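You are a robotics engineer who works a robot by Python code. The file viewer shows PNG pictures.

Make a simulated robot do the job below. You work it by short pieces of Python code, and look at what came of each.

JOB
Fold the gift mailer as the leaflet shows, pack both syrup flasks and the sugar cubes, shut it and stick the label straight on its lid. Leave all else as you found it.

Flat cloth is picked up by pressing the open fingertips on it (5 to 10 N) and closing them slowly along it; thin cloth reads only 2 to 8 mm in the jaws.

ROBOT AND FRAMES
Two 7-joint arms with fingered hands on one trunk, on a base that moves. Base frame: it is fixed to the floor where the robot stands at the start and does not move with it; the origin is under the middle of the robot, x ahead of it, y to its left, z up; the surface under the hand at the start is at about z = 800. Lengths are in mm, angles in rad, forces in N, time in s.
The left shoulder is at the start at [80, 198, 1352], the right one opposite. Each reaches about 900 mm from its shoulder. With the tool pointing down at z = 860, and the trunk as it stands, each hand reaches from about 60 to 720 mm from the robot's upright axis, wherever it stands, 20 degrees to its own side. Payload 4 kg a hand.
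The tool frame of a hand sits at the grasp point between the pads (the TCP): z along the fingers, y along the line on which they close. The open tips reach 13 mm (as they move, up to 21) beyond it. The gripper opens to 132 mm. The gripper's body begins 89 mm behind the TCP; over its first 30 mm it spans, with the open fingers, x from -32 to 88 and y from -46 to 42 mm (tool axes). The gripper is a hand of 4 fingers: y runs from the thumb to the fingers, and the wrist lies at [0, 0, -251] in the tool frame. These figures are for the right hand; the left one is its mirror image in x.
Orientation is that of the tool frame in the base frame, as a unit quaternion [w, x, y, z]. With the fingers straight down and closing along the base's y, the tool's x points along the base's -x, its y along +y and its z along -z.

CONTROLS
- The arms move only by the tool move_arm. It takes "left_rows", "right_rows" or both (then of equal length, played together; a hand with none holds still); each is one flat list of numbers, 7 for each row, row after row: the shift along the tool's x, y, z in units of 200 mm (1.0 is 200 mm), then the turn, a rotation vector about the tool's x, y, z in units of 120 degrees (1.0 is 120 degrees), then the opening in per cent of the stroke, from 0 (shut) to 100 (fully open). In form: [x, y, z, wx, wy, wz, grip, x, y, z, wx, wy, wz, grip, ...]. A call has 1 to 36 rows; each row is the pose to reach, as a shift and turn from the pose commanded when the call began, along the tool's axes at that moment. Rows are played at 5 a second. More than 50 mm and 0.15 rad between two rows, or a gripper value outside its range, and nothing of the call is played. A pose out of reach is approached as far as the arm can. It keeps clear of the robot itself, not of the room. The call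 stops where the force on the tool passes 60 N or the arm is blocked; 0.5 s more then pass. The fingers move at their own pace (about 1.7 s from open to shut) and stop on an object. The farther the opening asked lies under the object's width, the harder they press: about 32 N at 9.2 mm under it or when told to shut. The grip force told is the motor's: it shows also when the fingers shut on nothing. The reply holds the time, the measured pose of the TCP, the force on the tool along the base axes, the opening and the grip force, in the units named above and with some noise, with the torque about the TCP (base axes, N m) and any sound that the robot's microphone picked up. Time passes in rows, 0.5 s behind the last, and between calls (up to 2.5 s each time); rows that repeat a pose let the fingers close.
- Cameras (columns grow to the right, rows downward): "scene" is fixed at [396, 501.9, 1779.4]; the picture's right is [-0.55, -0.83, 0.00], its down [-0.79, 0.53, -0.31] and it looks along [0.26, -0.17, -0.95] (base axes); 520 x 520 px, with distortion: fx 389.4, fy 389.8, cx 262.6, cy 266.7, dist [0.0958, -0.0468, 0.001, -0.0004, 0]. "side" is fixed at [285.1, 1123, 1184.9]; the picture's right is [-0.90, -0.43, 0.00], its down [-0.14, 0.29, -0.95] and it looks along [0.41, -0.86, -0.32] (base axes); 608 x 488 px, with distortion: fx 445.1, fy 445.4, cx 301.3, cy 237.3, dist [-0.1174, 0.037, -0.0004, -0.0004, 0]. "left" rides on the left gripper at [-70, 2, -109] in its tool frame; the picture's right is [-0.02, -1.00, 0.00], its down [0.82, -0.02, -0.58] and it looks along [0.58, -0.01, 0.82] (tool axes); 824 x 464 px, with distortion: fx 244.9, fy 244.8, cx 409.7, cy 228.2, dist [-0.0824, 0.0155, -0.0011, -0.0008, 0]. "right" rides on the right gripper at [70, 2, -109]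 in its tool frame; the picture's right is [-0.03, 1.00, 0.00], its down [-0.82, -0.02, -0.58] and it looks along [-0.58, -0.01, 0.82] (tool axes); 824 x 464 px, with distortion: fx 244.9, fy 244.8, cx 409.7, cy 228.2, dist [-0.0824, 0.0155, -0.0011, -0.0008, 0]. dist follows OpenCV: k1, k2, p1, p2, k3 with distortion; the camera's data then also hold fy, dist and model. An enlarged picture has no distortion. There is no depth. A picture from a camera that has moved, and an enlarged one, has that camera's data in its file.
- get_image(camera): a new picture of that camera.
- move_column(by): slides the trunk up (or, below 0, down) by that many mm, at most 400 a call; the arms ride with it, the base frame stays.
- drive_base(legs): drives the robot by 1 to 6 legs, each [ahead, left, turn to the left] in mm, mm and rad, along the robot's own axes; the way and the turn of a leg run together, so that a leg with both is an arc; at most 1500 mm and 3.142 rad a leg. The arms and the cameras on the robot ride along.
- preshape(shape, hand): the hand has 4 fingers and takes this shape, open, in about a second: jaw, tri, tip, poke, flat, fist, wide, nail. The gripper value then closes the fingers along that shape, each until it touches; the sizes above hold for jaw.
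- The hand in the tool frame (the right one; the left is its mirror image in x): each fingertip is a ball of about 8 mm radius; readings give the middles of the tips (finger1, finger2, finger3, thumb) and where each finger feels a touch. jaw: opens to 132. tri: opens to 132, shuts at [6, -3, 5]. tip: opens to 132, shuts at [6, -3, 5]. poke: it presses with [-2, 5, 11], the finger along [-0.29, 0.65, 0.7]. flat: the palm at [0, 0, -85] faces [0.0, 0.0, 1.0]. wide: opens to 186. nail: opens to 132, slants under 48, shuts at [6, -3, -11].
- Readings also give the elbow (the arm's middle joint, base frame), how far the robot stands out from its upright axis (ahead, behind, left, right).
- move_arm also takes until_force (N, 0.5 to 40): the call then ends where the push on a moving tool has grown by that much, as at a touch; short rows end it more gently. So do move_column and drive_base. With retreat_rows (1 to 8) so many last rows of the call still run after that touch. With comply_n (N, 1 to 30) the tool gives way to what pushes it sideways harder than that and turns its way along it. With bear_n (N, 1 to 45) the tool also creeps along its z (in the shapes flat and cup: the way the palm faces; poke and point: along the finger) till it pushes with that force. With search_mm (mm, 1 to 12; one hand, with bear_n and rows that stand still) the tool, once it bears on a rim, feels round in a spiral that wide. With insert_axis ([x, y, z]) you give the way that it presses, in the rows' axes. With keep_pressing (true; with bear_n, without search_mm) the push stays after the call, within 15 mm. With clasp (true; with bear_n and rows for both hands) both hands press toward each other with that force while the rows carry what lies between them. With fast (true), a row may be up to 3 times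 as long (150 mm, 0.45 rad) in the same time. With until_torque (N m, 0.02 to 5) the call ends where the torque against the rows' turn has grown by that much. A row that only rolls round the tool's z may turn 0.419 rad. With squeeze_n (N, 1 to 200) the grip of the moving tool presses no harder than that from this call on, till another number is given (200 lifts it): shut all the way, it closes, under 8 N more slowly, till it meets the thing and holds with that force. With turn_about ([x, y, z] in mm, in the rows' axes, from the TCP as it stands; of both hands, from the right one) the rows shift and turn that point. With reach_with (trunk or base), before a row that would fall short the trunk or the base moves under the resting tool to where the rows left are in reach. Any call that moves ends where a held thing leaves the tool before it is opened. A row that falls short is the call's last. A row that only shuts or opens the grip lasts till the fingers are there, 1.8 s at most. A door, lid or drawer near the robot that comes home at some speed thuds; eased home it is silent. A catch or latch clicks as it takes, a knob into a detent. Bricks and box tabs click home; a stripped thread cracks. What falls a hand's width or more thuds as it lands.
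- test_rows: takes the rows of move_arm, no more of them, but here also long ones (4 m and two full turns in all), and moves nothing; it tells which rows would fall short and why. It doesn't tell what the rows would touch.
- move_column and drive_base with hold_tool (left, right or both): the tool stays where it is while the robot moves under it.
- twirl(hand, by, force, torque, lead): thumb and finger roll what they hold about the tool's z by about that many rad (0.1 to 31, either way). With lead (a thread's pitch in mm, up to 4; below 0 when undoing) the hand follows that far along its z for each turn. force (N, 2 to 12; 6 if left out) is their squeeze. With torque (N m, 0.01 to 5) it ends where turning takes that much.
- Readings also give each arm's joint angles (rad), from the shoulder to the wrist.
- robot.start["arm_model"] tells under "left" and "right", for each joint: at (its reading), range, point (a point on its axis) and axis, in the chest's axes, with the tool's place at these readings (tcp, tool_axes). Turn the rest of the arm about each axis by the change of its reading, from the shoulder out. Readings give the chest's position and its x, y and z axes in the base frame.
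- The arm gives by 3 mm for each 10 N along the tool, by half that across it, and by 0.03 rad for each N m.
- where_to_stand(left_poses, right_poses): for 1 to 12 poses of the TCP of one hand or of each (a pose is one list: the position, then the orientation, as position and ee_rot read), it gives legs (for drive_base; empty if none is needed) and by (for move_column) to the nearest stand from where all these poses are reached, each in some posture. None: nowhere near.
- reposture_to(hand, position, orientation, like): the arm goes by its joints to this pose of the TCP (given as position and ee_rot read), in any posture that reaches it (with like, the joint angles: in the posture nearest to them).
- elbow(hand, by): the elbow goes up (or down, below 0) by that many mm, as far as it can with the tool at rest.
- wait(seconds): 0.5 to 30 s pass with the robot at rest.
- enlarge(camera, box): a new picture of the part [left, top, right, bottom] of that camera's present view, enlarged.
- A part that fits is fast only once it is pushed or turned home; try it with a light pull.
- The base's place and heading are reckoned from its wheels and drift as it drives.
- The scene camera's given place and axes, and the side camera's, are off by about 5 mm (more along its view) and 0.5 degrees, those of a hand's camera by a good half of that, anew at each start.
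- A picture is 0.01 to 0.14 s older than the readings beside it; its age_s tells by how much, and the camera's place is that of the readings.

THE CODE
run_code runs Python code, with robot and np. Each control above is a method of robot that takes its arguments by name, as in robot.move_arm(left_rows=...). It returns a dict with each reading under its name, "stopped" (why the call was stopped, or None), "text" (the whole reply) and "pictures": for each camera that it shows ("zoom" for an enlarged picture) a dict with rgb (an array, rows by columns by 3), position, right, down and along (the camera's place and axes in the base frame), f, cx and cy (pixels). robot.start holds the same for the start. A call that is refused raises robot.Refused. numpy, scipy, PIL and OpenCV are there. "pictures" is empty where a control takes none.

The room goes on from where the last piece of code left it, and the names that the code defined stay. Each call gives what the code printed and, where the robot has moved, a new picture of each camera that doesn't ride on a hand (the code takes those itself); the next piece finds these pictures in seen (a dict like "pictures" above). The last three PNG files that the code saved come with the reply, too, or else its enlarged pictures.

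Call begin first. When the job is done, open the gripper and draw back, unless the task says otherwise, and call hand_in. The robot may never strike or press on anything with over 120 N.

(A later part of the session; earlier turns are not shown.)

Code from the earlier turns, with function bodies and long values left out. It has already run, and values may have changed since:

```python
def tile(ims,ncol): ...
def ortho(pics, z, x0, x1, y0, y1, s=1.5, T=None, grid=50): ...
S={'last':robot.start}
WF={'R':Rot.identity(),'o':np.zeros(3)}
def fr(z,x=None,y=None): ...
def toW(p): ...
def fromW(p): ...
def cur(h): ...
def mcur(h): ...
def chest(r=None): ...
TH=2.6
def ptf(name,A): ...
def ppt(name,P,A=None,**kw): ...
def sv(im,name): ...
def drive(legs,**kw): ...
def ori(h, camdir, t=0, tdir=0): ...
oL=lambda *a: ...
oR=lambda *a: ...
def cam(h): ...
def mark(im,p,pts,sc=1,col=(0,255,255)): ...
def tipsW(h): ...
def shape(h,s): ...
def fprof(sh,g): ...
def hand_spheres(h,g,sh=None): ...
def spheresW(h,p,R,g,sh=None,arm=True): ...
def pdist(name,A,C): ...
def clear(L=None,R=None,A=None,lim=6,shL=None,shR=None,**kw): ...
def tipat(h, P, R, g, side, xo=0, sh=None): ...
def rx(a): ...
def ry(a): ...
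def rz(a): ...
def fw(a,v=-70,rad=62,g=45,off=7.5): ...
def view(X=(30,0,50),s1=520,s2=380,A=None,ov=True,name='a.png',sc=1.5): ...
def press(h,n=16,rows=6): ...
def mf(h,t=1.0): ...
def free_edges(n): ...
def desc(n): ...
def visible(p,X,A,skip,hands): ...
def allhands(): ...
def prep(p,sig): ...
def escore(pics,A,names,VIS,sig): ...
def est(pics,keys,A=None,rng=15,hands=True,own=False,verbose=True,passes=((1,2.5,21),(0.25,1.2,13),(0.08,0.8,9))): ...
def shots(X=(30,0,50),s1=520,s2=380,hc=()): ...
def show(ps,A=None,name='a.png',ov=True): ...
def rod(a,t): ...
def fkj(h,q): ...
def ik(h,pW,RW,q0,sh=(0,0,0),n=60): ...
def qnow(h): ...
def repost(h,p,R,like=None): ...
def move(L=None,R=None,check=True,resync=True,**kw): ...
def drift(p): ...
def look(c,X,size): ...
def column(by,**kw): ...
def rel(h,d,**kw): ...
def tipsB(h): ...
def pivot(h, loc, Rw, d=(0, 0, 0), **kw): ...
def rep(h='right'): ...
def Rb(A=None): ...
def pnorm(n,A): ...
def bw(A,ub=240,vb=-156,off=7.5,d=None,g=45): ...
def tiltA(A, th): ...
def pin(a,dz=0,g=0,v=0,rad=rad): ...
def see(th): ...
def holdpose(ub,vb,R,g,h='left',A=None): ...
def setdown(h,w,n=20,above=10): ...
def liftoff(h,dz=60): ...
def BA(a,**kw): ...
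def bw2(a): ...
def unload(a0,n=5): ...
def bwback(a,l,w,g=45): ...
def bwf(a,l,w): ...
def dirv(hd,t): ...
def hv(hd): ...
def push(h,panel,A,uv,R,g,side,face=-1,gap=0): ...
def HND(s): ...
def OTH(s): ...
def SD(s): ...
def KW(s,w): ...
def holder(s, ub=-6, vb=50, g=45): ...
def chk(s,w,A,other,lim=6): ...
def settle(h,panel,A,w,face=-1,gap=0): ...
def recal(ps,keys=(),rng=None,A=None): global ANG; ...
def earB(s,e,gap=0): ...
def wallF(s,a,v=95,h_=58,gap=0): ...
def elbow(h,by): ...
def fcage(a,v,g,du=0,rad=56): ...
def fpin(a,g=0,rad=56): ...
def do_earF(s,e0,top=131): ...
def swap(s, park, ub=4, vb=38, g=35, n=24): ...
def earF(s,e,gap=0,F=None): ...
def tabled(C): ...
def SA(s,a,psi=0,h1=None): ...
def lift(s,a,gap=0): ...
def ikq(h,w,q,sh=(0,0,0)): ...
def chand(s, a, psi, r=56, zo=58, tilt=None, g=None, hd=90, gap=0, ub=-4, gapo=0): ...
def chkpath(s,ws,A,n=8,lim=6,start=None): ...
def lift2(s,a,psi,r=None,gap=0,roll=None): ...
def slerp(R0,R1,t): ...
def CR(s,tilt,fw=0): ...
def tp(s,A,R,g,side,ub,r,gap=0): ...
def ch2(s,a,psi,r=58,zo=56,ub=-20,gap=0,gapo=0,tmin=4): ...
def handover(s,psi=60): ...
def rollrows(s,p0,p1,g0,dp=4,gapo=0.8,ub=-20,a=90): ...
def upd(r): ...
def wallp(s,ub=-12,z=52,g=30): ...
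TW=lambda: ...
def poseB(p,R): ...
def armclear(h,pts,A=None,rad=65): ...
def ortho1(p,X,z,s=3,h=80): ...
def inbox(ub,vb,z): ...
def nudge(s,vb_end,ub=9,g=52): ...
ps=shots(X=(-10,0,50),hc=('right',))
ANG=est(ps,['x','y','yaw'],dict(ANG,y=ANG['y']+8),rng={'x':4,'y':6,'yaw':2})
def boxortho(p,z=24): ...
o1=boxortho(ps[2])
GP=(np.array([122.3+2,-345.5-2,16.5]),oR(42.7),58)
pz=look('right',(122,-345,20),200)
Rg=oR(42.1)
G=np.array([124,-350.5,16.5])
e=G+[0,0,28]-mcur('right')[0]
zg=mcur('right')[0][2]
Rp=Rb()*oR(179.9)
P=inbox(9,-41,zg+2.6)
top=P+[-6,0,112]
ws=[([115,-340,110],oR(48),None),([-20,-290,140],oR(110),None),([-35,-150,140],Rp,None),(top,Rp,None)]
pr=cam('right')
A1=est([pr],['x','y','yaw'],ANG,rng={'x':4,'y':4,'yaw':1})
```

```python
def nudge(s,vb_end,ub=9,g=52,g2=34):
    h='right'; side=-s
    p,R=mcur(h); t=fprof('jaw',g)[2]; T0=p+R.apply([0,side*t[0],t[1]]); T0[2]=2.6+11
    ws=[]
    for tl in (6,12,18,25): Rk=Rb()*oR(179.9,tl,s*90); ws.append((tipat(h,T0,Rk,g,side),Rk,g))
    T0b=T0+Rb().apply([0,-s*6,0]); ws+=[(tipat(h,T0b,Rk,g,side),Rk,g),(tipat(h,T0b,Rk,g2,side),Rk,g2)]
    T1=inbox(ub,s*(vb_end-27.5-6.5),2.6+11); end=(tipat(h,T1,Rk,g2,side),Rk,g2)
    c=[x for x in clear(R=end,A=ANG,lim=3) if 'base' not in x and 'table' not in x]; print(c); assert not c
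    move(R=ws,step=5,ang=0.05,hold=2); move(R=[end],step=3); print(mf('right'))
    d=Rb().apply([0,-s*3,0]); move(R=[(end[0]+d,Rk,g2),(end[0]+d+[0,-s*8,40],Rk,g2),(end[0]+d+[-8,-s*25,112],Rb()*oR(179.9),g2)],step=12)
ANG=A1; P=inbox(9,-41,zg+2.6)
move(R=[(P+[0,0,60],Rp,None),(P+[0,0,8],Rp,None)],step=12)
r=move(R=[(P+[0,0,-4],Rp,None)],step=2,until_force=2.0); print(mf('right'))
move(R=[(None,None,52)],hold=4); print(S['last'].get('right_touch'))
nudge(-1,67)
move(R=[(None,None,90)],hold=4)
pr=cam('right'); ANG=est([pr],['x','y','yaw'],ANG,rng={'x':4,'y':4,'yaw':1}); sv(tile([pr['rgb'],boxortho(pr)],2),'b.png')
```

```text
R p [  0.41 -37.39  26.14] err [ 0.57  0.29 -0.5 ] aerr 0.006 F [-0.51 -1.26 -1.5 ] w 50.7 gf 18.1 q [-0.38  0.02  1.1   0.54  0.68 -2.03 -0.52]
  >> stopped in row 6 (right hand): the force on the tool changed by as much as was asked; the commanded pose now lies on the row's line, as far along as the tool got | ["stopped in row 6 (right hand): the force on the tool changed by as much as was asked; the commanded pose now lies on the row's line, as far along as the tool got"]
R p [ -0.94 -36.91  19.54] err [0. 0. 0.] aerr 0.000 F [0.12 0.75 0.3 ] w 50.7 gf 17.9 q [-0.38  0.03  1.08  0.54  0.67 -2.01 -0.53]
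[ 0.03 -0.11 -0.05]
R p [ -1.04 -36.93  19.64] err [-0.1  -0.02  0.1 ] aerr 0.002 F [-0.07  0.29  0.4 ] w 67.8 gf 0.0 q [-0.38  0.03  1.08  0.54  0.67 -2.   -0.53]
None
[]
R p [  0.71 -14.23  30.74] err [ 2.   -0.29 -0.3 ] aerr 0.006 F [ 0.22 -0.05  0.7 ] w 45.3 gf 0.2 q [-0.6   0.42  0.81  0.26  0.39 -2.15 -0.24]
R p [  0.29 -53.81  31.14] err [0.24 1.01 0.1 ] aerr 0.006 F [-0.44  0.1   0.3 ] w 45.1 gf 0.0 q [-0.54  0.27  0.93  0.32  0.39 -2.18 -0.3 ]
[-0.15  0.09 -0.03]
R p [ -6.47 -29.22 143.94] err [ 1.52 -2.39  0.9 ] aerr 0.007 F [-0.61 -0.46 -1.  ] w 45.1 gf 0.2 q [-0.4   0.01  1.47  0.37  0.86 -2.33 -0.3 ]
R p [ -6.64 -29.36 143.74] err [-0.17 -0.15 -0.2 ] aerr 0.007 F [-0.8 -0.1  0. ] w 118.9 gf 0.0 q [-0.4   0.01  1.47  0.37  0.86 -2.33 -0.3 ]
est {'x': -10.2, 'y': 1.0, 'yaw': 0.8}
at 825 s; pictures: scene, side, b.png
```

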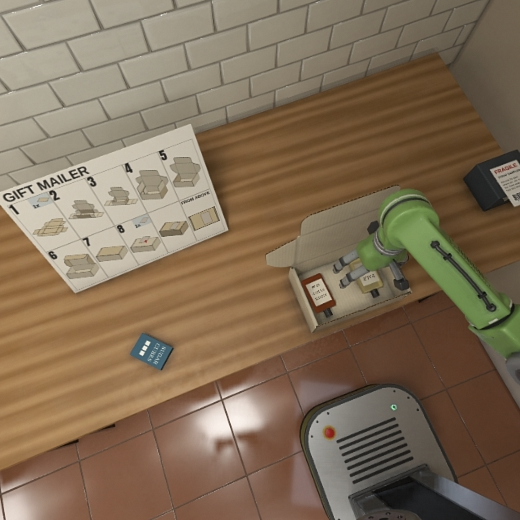

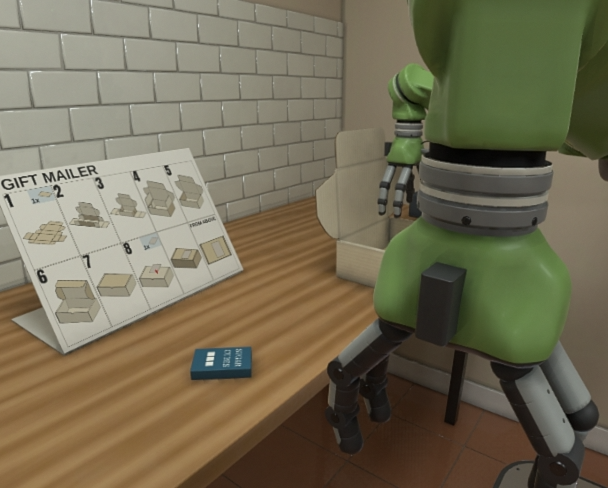

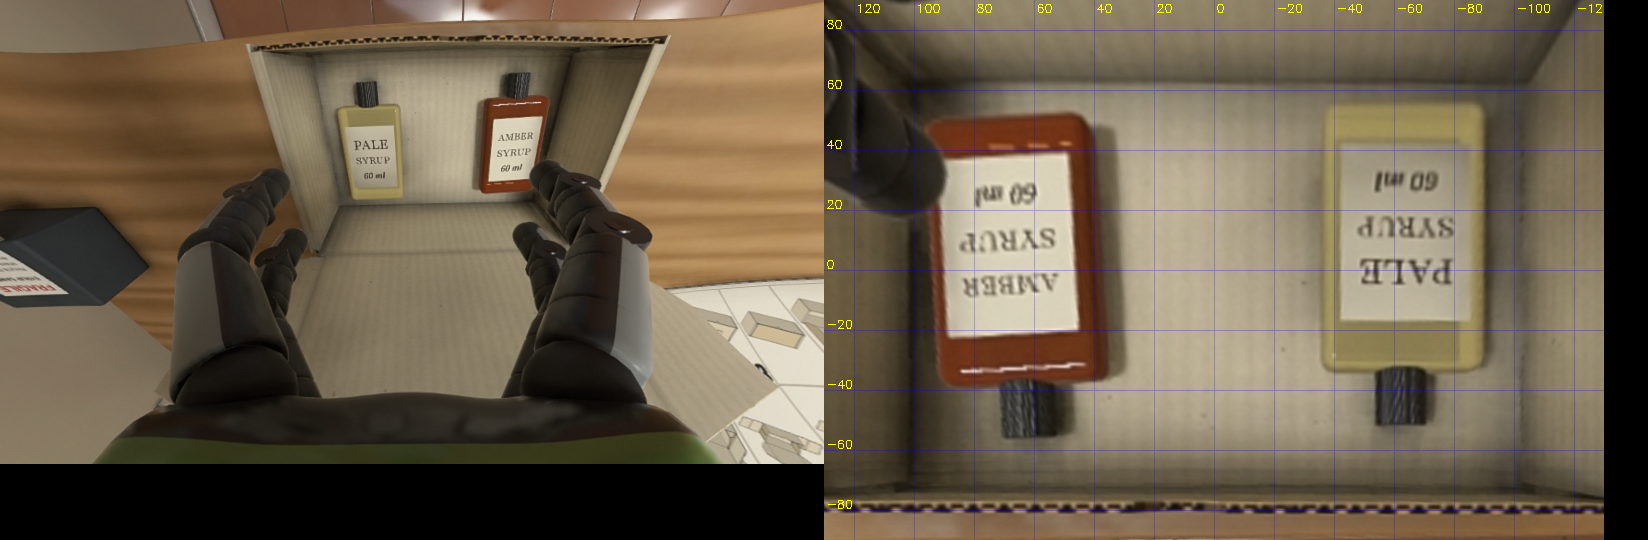

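```python
move(R=[([-30,-150,150],oR(175),50),([-60,-300,160],oR(150),40)],step=25)
Rg=oL(-44.8); G=np.array([-2.4+2,506-2,15.5])
move(L=[([-380,700,170],oL(-70),78),([-170,620,140],oL(-55),78),(G+[0,0,72],Rg,78)])
pl=cam('left'); pz=look('left',(0,506,18),200); pside=look('side',(0,506,10),200)
sv(tile([pl['rgb'],ortho1(pz,(0,510),18),ortho1(pside,(0,510),18)],2),'b.png')
```

```text
R p [ -62.79 -300.88  159.84] err [-2.79 -0.88 -0.16] aerr 0.006 F [-0.41  0.   -0.1 ] w 48.2 gf 0.1 q [ 0.22 -0.46  1.68  0.76  1.08 -2.62 -0.18]
L p [ -0.26 502.35  88.54] err [ 0.14 -1.65  1.04] aerr 0.008 F [-0.99  0.68 -0.9 ] w 99.6 gf 0.1 q [ 0.63  0.47  1.08  0.02  0.61 -1.9   0.76]
at 832 s; pictures: scene, side, b.png
```

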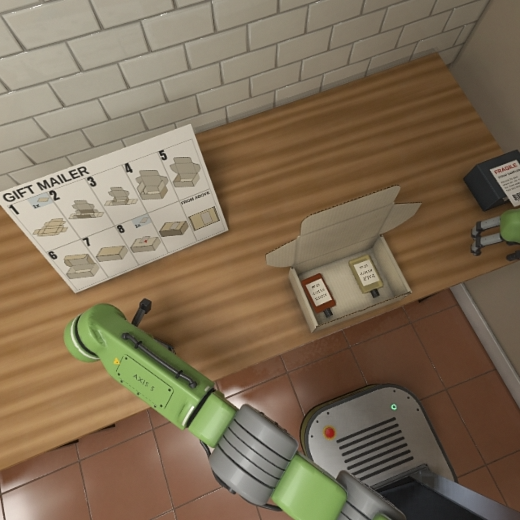

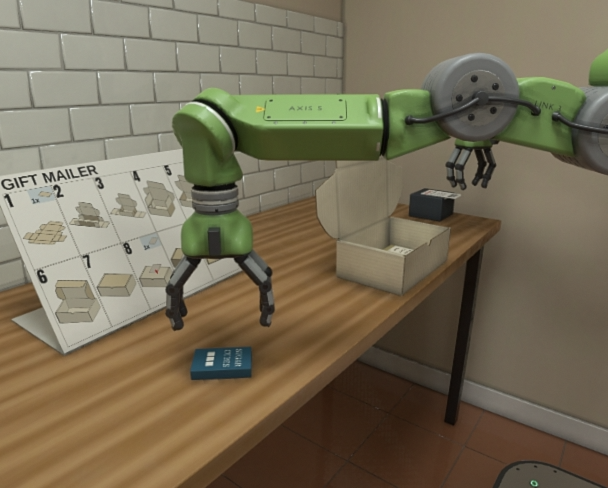

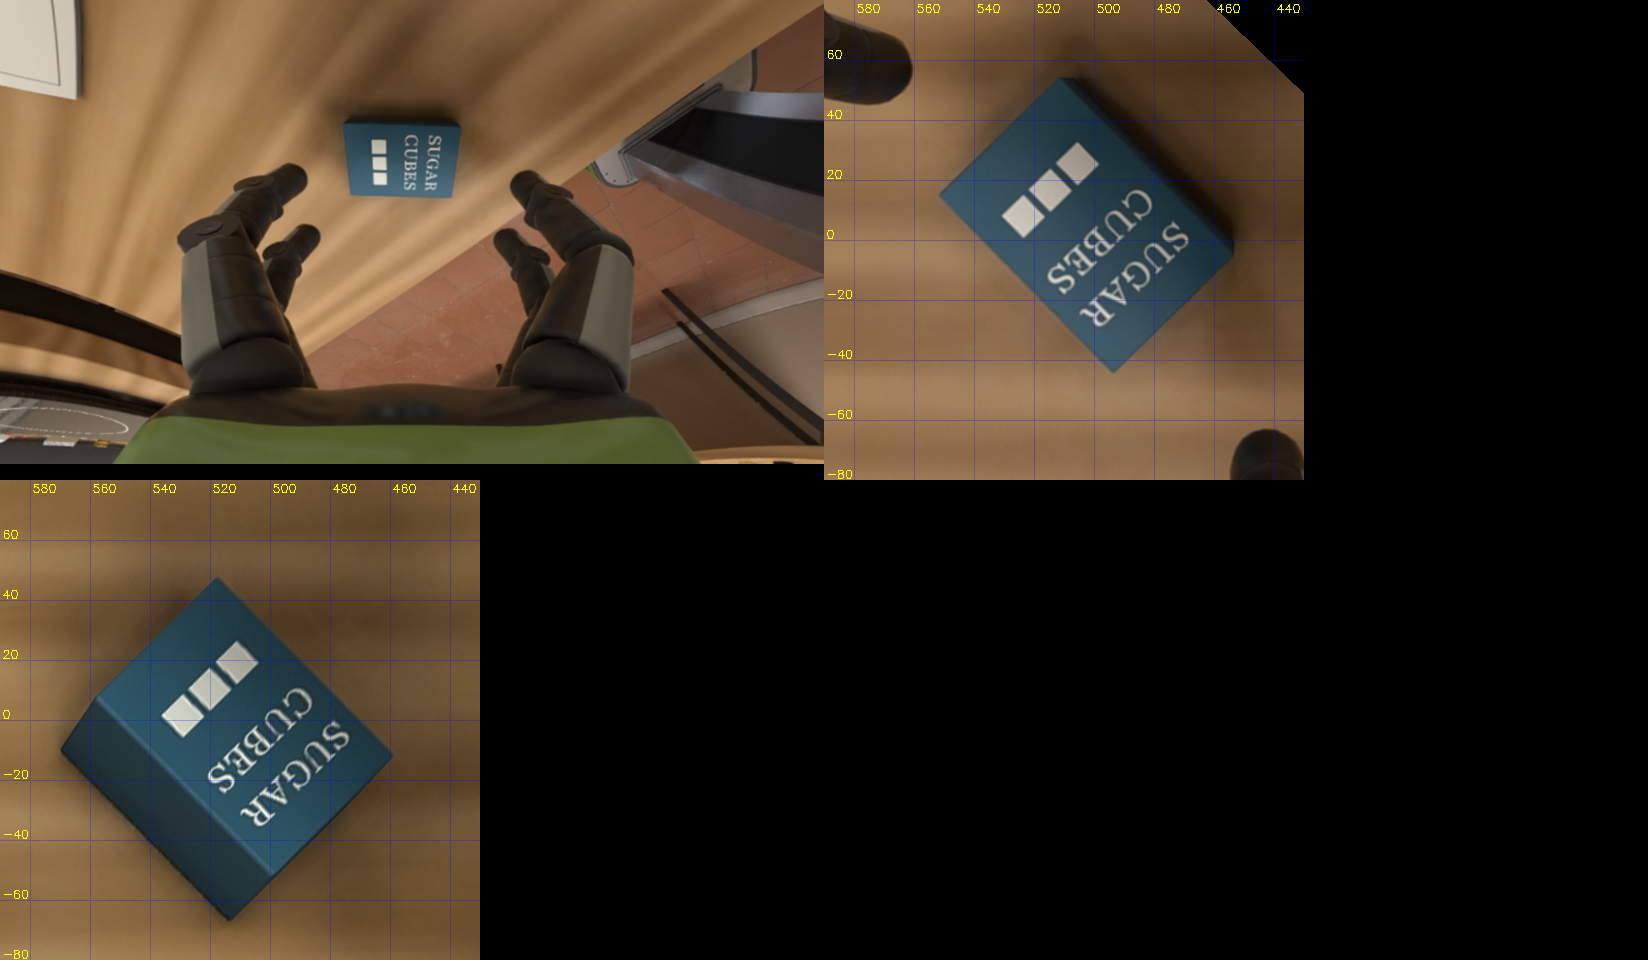

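```python
Rg=oL(-45.4); G=np.array([4.5,502.8,15.5])
move(L=[(G+[0,0,26],Rg,77)],step=15)
move(L=[(G,Rg,77)],step=8)
r=move(L=[(None,None,0)],hold=5,squeeze_n=12); print(S['last'].get('left_touch')); zg=mcur('left')[0][2]
rel('left',[0,0,25],step=6); print(mf('left'))
assert sum(t is not None for t in S['last'].get('left_touch'))==4
Rp=Rb()*oL(-90); P=inbox(2,1.5,zg+2.6); top=P+[-8,0,112]
print(clear(L=(P,Rp,68),A=ANG,lim=8))
ws=[([0,490,110],oL(-48),None),([-50,300,140],oL(-80),None),([-45,130,140],Rp,None),(top,Rp,None)]
print(chkpath(1,[(np.array(w[0],float),w[1],62) for w in ws],ANG,lim=12,start=(cur('left')[0],cur('left')[1],62)))
move(L=ws,step=20)
pl=cam('left'); A1=est([pl],['x','y','yaw'],ANG,rng={'x':5,'y':5,'yaw':1}); show([pl,look('scene',(-10,0,50),420)],A1,'b.png')
```

```text
L p [  4.71 504.31  41.94] err [0.21 1.51 0.44] aerr 0.007 F [-0.05 -0.22  0.  ] w 102.0 gf 0.0 q [ 0.62  0.53  0.89  0.06  0.55 -1.77  0.7 ]
L p [  4.4  501.86  13.74] err [-0.1  -0.94 -1.76] aerr 0.007 F [-0.61 -1.29  0.7 ] w 102.0 gf 0.0 q [ 0.62  0.55  0.79  0.08  0.52 -1.7   0.67]
L p [  4.52 501.79  13.94] err [ 0.12 -0.07  0.2 ] aerr 0.007 F [0.68 0.58 0.5 ] w 78.8 gf 11.7 q [ 0.62  0.55  0.79  0.08  0.52 -1.7   0.67]
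[[-18.0, 40.4, 5.0], [19.2, 41.8, 4.7], [18.1, -42.9, 4.4], [-19.0, -43.7, 5.2]]
L p [  4.69 501.52  39.94] err [ 0.29 -0.34  1.2 ] aerr 0.007 F [ 0.51  0.85 -0.3 ] w 78.8 gf 11.7 q [ 0.62  0.52  0.89  0.06  0.55 -1.76  0.7 ]
[-0.24  0.26 -0.73]
['L.dist+-base 6', 'L.dist--base 6', 'L.tip+-base 1', 'L.tip--base 1', 'L.tip+-table 4', 'L.tip--table 4']
{}
L p [-17.     2.99 128.24] err [-0.79  0.52 -0.3 ] aerr 0.004 F [-0.19  0.36 -0.6 ] w 78.7 gf 11.7 q [-0.39 -0.08  1.49  0.42  0.85 -2.31  1.25]
est {'x': -12.0, 'y': 0.1, 'yaw': 0.0}
at 846 s; pictures: scene, side, b.png
```

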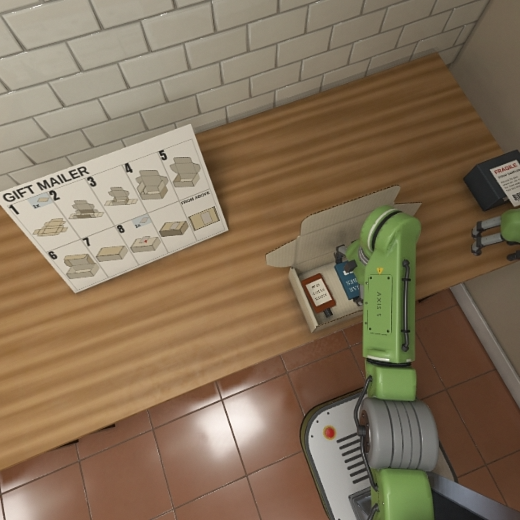

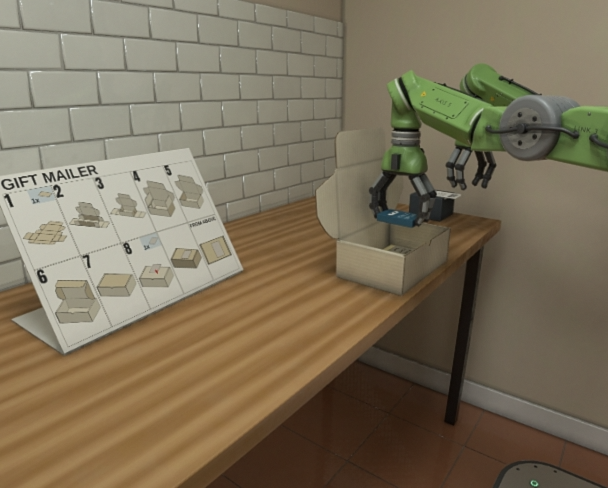

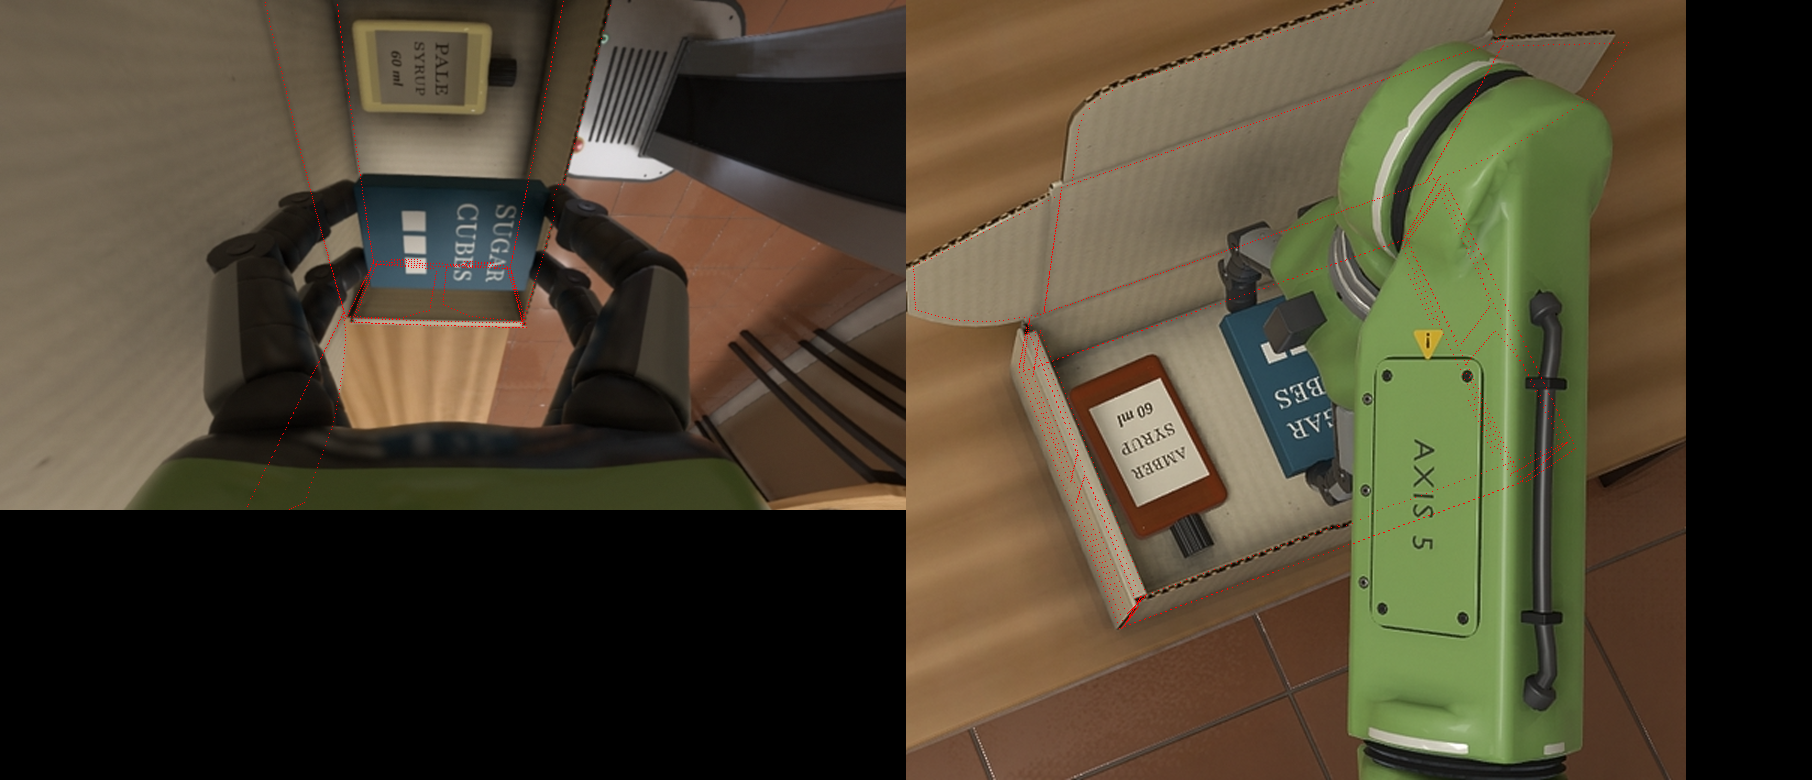

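```python
ANG.update(x=-11.2,y=0.6,yaw=0.5); Rp=Rb()*oL(-90); P=inbox(2,1.5,zg+2.6)
r=move(L=[(P+[0,0,85],Rp,None)],step=12)
r=move(L=[(P+[0,0,24],Rp,None)],step=6,until_force=3); assert not r['stopped']
pl=cam('left'); sv(tile([pl['rgb'],boxortho(pl,24)],2),'b.png')
r=move(L=[(P+[0,0,-3],Rp,None)],step=2,until_force=2.0); print(mf('left'))
assert mcur('left')[0][2]<P[2]+2.5
move(L=[(None,None,68)],hold=4); print(S['last'].get('left_touch'))
p=mcur('left')[0]
move(L=[(p+[0,0,60],None,None),(p+[-6,0,115],None,None)],step=12)
move(L=[([-45,130,145],Rp,50),([-70,270,160],oL(-130),40)],step=25)
ps=shots(X=(-10,0,50),hc=('left','right')); recal(ps,['F','B','lid','wL','wR','T'],rng={'F':3,'B':3,'lid':4,'wL':4,'wR':4,'T':4}); show(ps,ANG,'a.png')
```

```text
L p [-10.67   2.   101.14] err [-1.45 -0.12 -0.4 ] aerr 0.003 F [-0.15  0.58 -0.6 ] w 78.9 gf 12.0 q [-0.38 -0.05  1.4   0.44  0.8  -2.23  1.18]
L p [-8.97  1.39 40.14] err [ 0.25 -0.73 -0.4 ] aerr 0.003 F [-0.61  0.78 -0.2 ] w 78.9 gf 12.3 q [-0.39 -0.05  1.24  0.47  0.69 -2.05  1.08]
  >> stopped in row 14 (left hand): the force on the tool changed by as much as was asked; the commanded pose now lies on the row's line, as far along as the tool got | ["stopped in row 14 (left hand): the force on the tool changed by as much as was asked; the commanded pose now lies on the row's line, as far along as the tool got"]
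L p [-9.38  1.8  17.64] err [0. 0. 0.] aerr 0.000 F [-1.16 -0.29 -0.3 ] w 78.9 gf 11.7 q [-0.38 -0.03  1.17  0.47  0.65 -1.98  1.04]
[ 0.01  0.12 -0.12]
L p [-9.48  1.78 17.64] err [-0.1  -0.02  0.  ] aerr 0.002 F [-0.29 -0.07  0.2 ] w 88.4 gf 0.0 q [-0.38 -0.03  1.17  0.48  0.65 -1.98  1.04]
None
L p [-14.55   1.85 133.44] err [0.93 0.07 0.8 ] aerr 0.002 F [ 0.02  0.73 -0.5 ] w 88.4 gf 0.0 q [-0.39 -0.07  1.52  0.38  0.84 -2.3   1.24]
L p [-71.17 269.3  159.44] err [-1.17 -0.7  -0.56] aerr 0.004 F [ 0.05  0.22 -0.5 ] w 52.2 gf 0.1 q [ 0.24 -0.46  1.63  0.85  1.15 -2.7   0.21]
est {'x': -9.1, 'y': 2.8, 'yaw': 0.8, 'F': 92.2, 'B': 86.0, 'lid': -0.1, 'wL': 1.3, 'wR': 6.9, 'T': -1.9}
est {'x': -8.1, 'y': 1.2, 'yaw': -0.2}
drift [ 5.33 -3.71 -0.1 ]
at 862 s; pictures: scene, side, b.png, a.png
```

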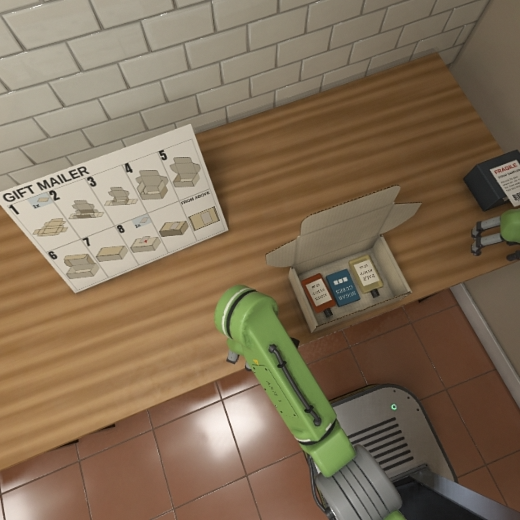

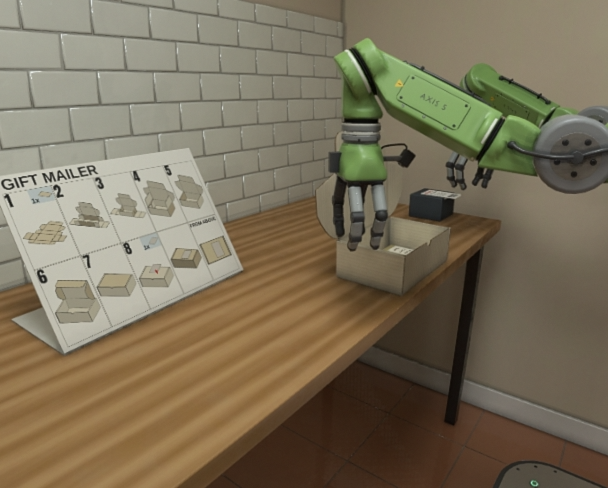

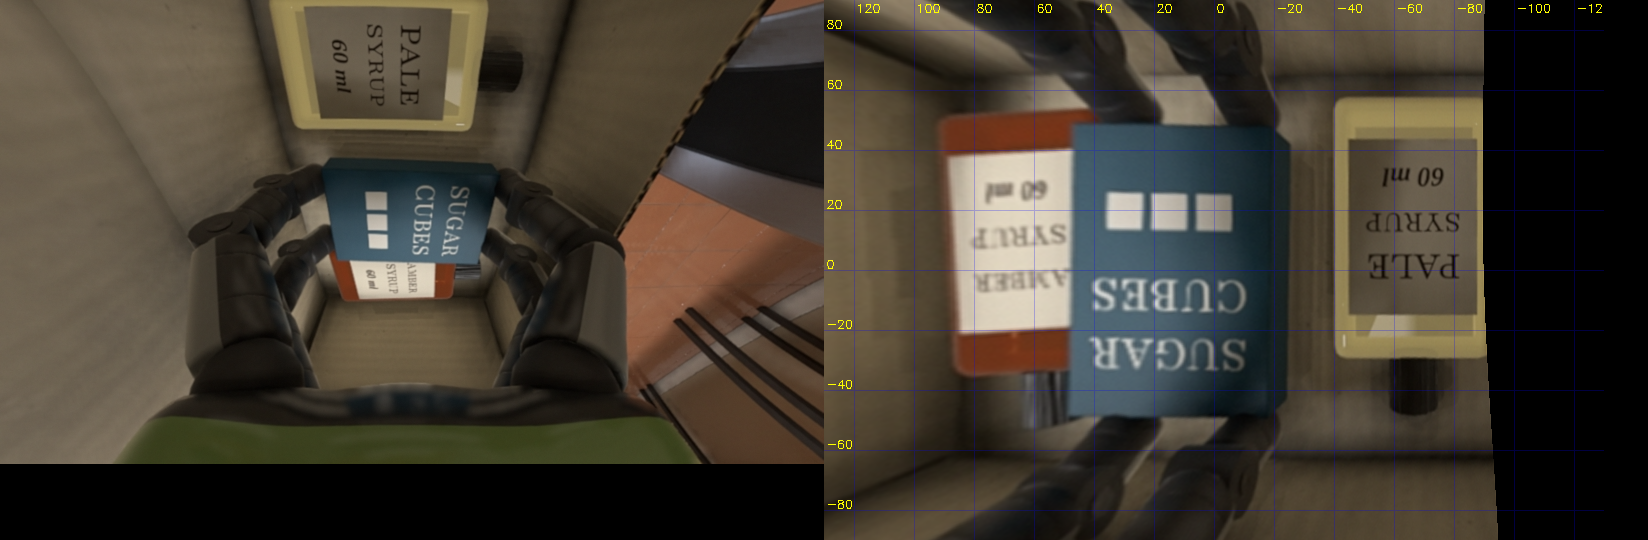

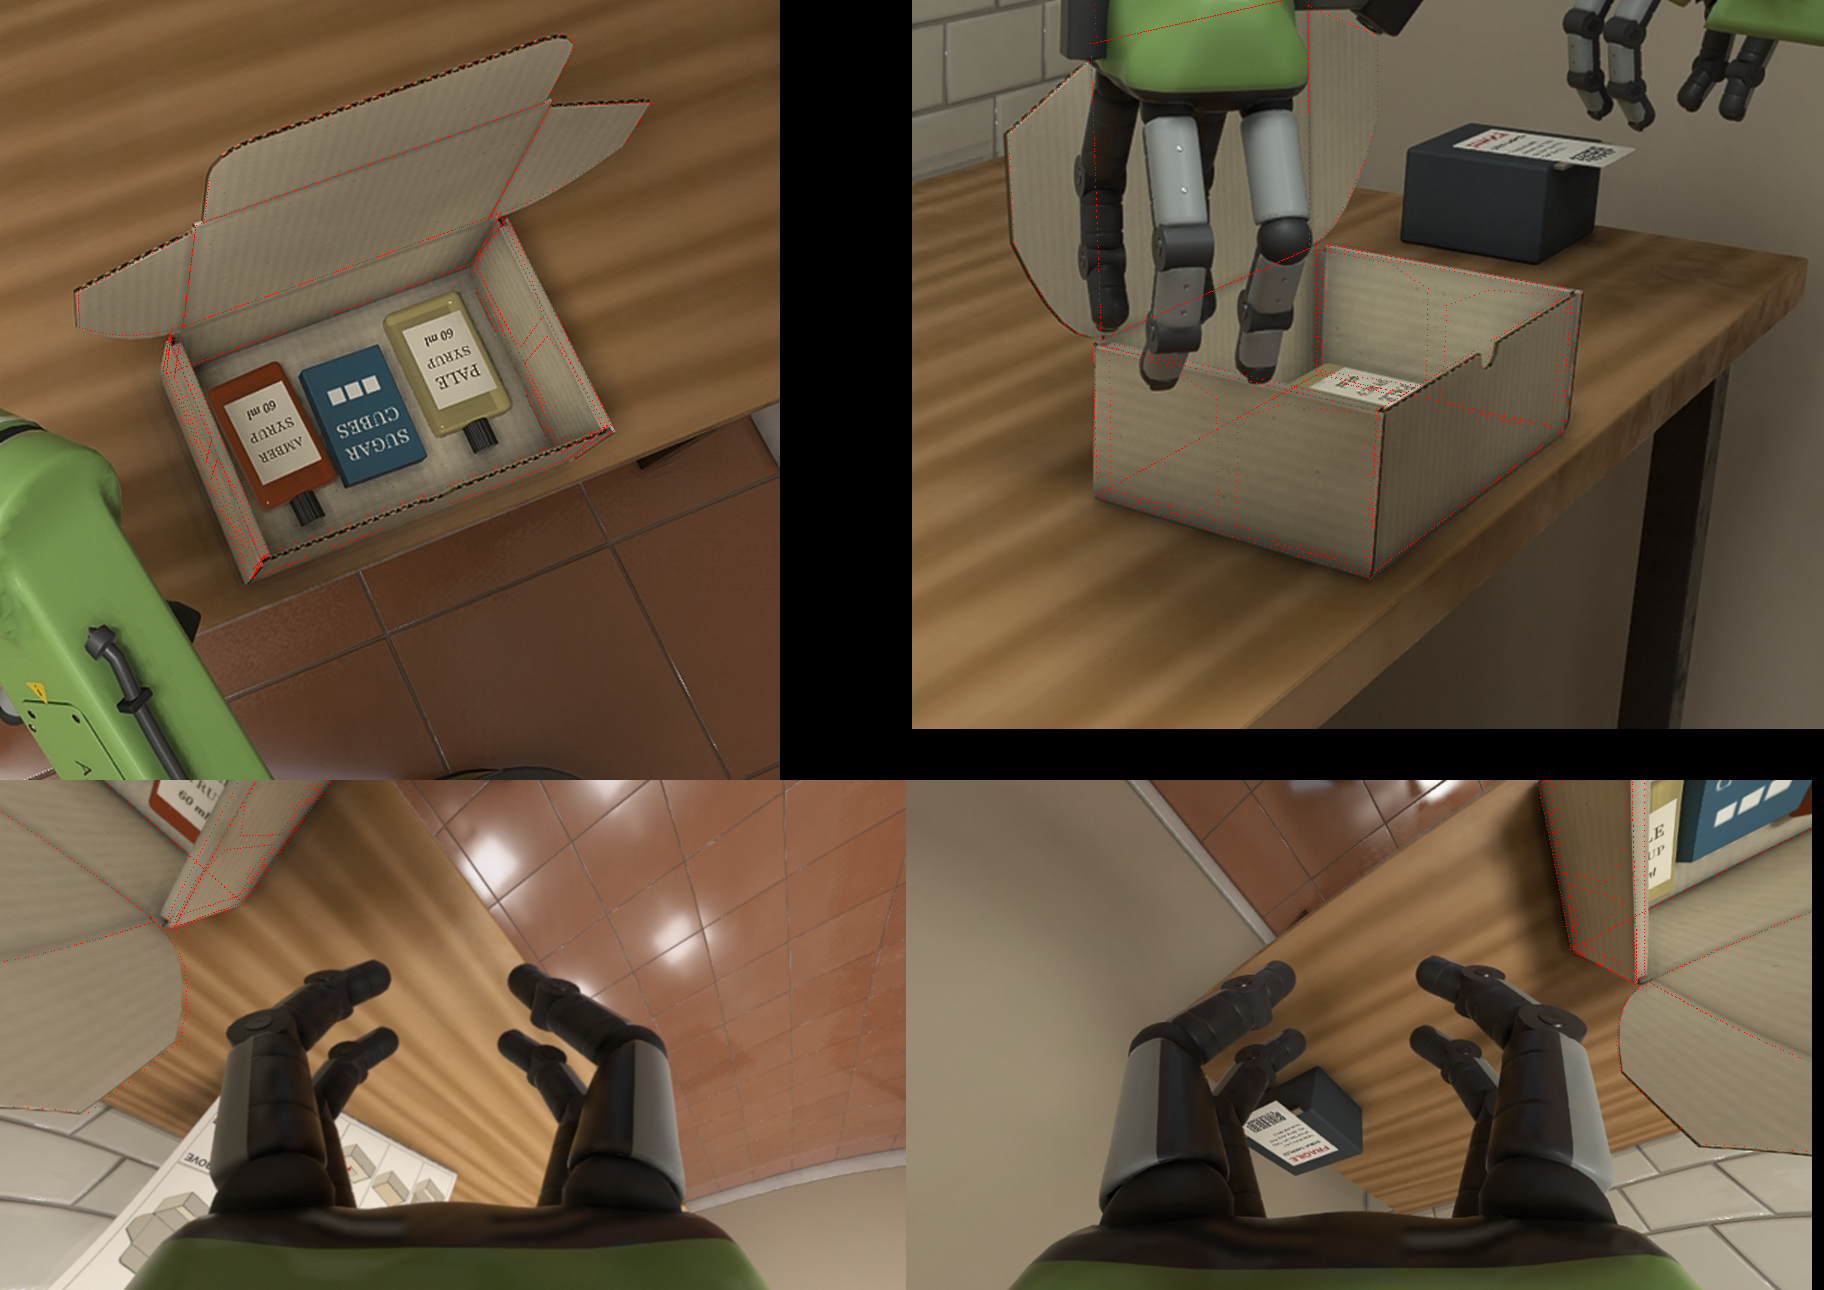

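```python
XH=157.735; VW=110.304; XT=307.348
def wingpinch(s,w,A0=None,x=108,d=44,tau=19,back=0,g=0):
    A=dict(A0 or ANG,wL=w,wR=w); h=HND(s); nm='w'+SD(s); Rp=ptf(nm,A)[0]
    ex=Rp.apply([1,0,0.]); ed=Rp.apply([0,s,0.]); t=np.radians(tau)
    z=-ex*np.cos(t)-ed*np.sin(t); c=ed*np.cos(t)-ex*np.sin(t)
    R=fr(z,x=(c if h=='right' else -c)); P=ppt(nm,[XH+x,s*(VW+d),TH/2],A)
    return (P-z*(5.5+back),R,g),A
def ikchain(h,ws,q,sh):
    out=[]
    for w in ws: q,e,pts=ik(h,w[0],w[1],q,sh=np.array(sh,float)); out.append((q.copy(),e,pts))
    return out
print(fromW(chest()[0]),S['last']['trunk travel left (down, up)'])
for sh in ((0,20,100),(-30,20,100),(0,20,60)):
    print('shift',sh)
    for s in (1,):
        h=HND(s); q=qnow(h)
        for w in ((np.array([-20,260,240.]),oL(-190)),(np.array([30,220,260.]),oL(-250))): q=ik(h,w[0],w[1],q,sh=np.array(sh,float))[0]
        for w,back in ((0,45),(0,0),(30,0),(60,0),(97,0),(62,45)):
            W_,A=wingpinch(s,w,back=back,g=0 if back==0 else 22); W2,_=wingpinch(-s,w,back=back); q,t=ikq(h,W_,q,sh)
            print(w,back,W_[0].round(0),t,[c for c in clear(L=W_,R=W2,A=A,lim=10) if '-w' not in c] if sh[0]==0 and sh[2]==100 else '')
```

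```text
[-524.67  -24.1   495.44] [-706.0, 134.0]
shift (0, 20, 100)
0 45 [ 83. 174. 237.] [ 0.11  0.53  0.57  0.82  1.46 -2.65 -1.99] e0.000 wr[ 98.56 255.66 474.48] []
0 0 [ 80. 159. 195.] [ 0.08  0.53  0.41  0.91  1.34 -2.5  -2.1 ] e0.000 wr[ 95.72 240.96 432.04] []
30 0 [ 57. 152. 197.] [ 0.06  0.23  0.61  1.15  1.23 -2.42 -1.62] e0.000 wr[ 32.33 222.97 436.59] []
60 0 [ 41. 135. 198.] [-0.05  0.04  0.71  1.3   1.   -2.3  -1.13] e0.000 wr[-13.61 175.6  439.92] []
97 0 [ 35. 107. 198.] [-0.23 -0.01  0.78  1.27  0.72 -2.27 -0.42] e0.000 wr[-28.58  96.02 441.07] []
62 45 [ 30. 141. 241.] [-0.04 -0.02  0.88  1.3   1.12 -2.48 -0.96] e0.001 wr[-25.81 178.37 483.54] []
shift (-30, 20, 100)
0 45 [ 83. 174. 237.] [ 0.1   0.75  0.27  0.85  1.38 -2.56 -2.07] e0.001 wr[ 98.42 255.64 474.54] 
0 0 [ 80. 159. 195.] [ 0.08  0.76  0.15  0.89  1.25 -2.4  -2.2 ] e0.000 wr[ 95.71 240.95 432.05] 
30 0 [ 57. 152. 197.] [ 0.05  0.44  0.35  1.18  1.21 -2.39 -1.64] e0.000 wr[ 32.3  222.96 436.62] 
60 0 [ 41. 135. 198.] [-0.04  0.25  0.46  1.35  1.01 -2.31 -1.13] e0.000 wr[-13.61 175.6  439.92] 
97 0 [ 35. 107. 198.] [-0.22  0.21  0.52  1.33  0.73 -2.29 -0.43] e0.000 wr[-28.58  96.02 441.07] 
62 45 [ 30. 141. 241.] [-0.04  0.2   0.61  1.36  1.15 -2.51 -0.94] e0.001 wr[-25.77 178.38 483.51] 
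shift (0, 20, 60)
0 45 [ 83. 174. 237.] [ 0.11  0.5   0.82  0.61  1.5  -2.7  -1.94] e0.000 wr[ 98.57 255.66 474.47] 
0 0 [ 80. 159. 195.] [ 0.08  0.47  0.67  0.74  1.4  -2.58 -2.03] e0.000 wr[ 95.72 240.97 432.05] 
30 0 [ 57. 152. 197.] [ 0.06  0.15  0.91  0.95  1.26 -2.46 -1.58] e0.000 wr[ 32.34 222.97 436.58] 
60 0 [ 41. 135. 198.] [-0.05 -0.06  1.04  1.1   1.02 -2.34 -1.11] e0.000 wr[-13.6  175.6  439.92] 
97 0 [ 35. 107. 198.] [-0.23 -0.11  1.12  1.05  0.73 -2.29 -0.41] e0.000 wr[-28.58  96.02 441.07] 
62 45 [ 30. 141. 241.] [-0.04 -0.11  1.21  1.06  1.13 -2.49 -0.96] e0.001 wr[-25.83 178.38 483.54]
at 862 s; pictures: none, as the robot has not moved
```

```python
column(80); drive([[0,24,0]])
ps=shots(X=(-10,0,100),hc=('left','right')); recal(ps,['B','lid','wL','wR'],rng={'B':3,'lid':3,'wL':4,'wR':4})
w0={1:ANG['wL'],-1:ANG['wR']}
paths={}
for s in (1,-1):
    h=HND(s); paths[s]=[(np.array([-40,s*280,260.]),ori(h,-s*190),22),(np.array([30,s*240,275.]),ori(h,-s*245,8,-s*90),22),wingpinch(s,w0[s],back=70,g=22)[0],wingpinch(s,w0[s],back=45,g=22)[0]]
    print(chkpath(s,paths[s],ANG,lim=12))
move(L=paths[1],R=paths[-1],step=25)
ps=shots(X=(60,0,180),s1=620,s2=460,hc=('left','right')); show(ps,ANG,'a.png')
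```

```text
chest z 572.2427328014735 None
base [-527.12   -3.99] 0.39901291686024365 None []
est {'x': -8.4, 'y': 1.5, 'yaw': 0.8, 'B': 85.7, 'lid': 0.2, 'wL': 1.6, 'wR': 6.9}
est {'x': -9.8, 'y': 1.6, 'yaw': 0.4}
drift [ 4.22 -3.63 -0.1 ]
{}
{}
L p [ 79.79 170.45 238.54] err [-0.46 -3.07  0.97] aerr 0.008 F [0.51 0.02 0.3 ] w 29.3 gf 0.0 q [ 0.09  0.4   0.92  0.52  1.3  -2.46 -2.13]
R p [  78.91 -168.37  236.34] err [-0.33 -0.82 -1.63] aerr 0.004 F [ 0.46 -0.19 -0.9 ] w 28.9 gf 0.0 q [ 0.11  0.34  0.97  0.54  1.28 -2.44 -2.08]
at 870 s; pictures: scene, side, a.png
```

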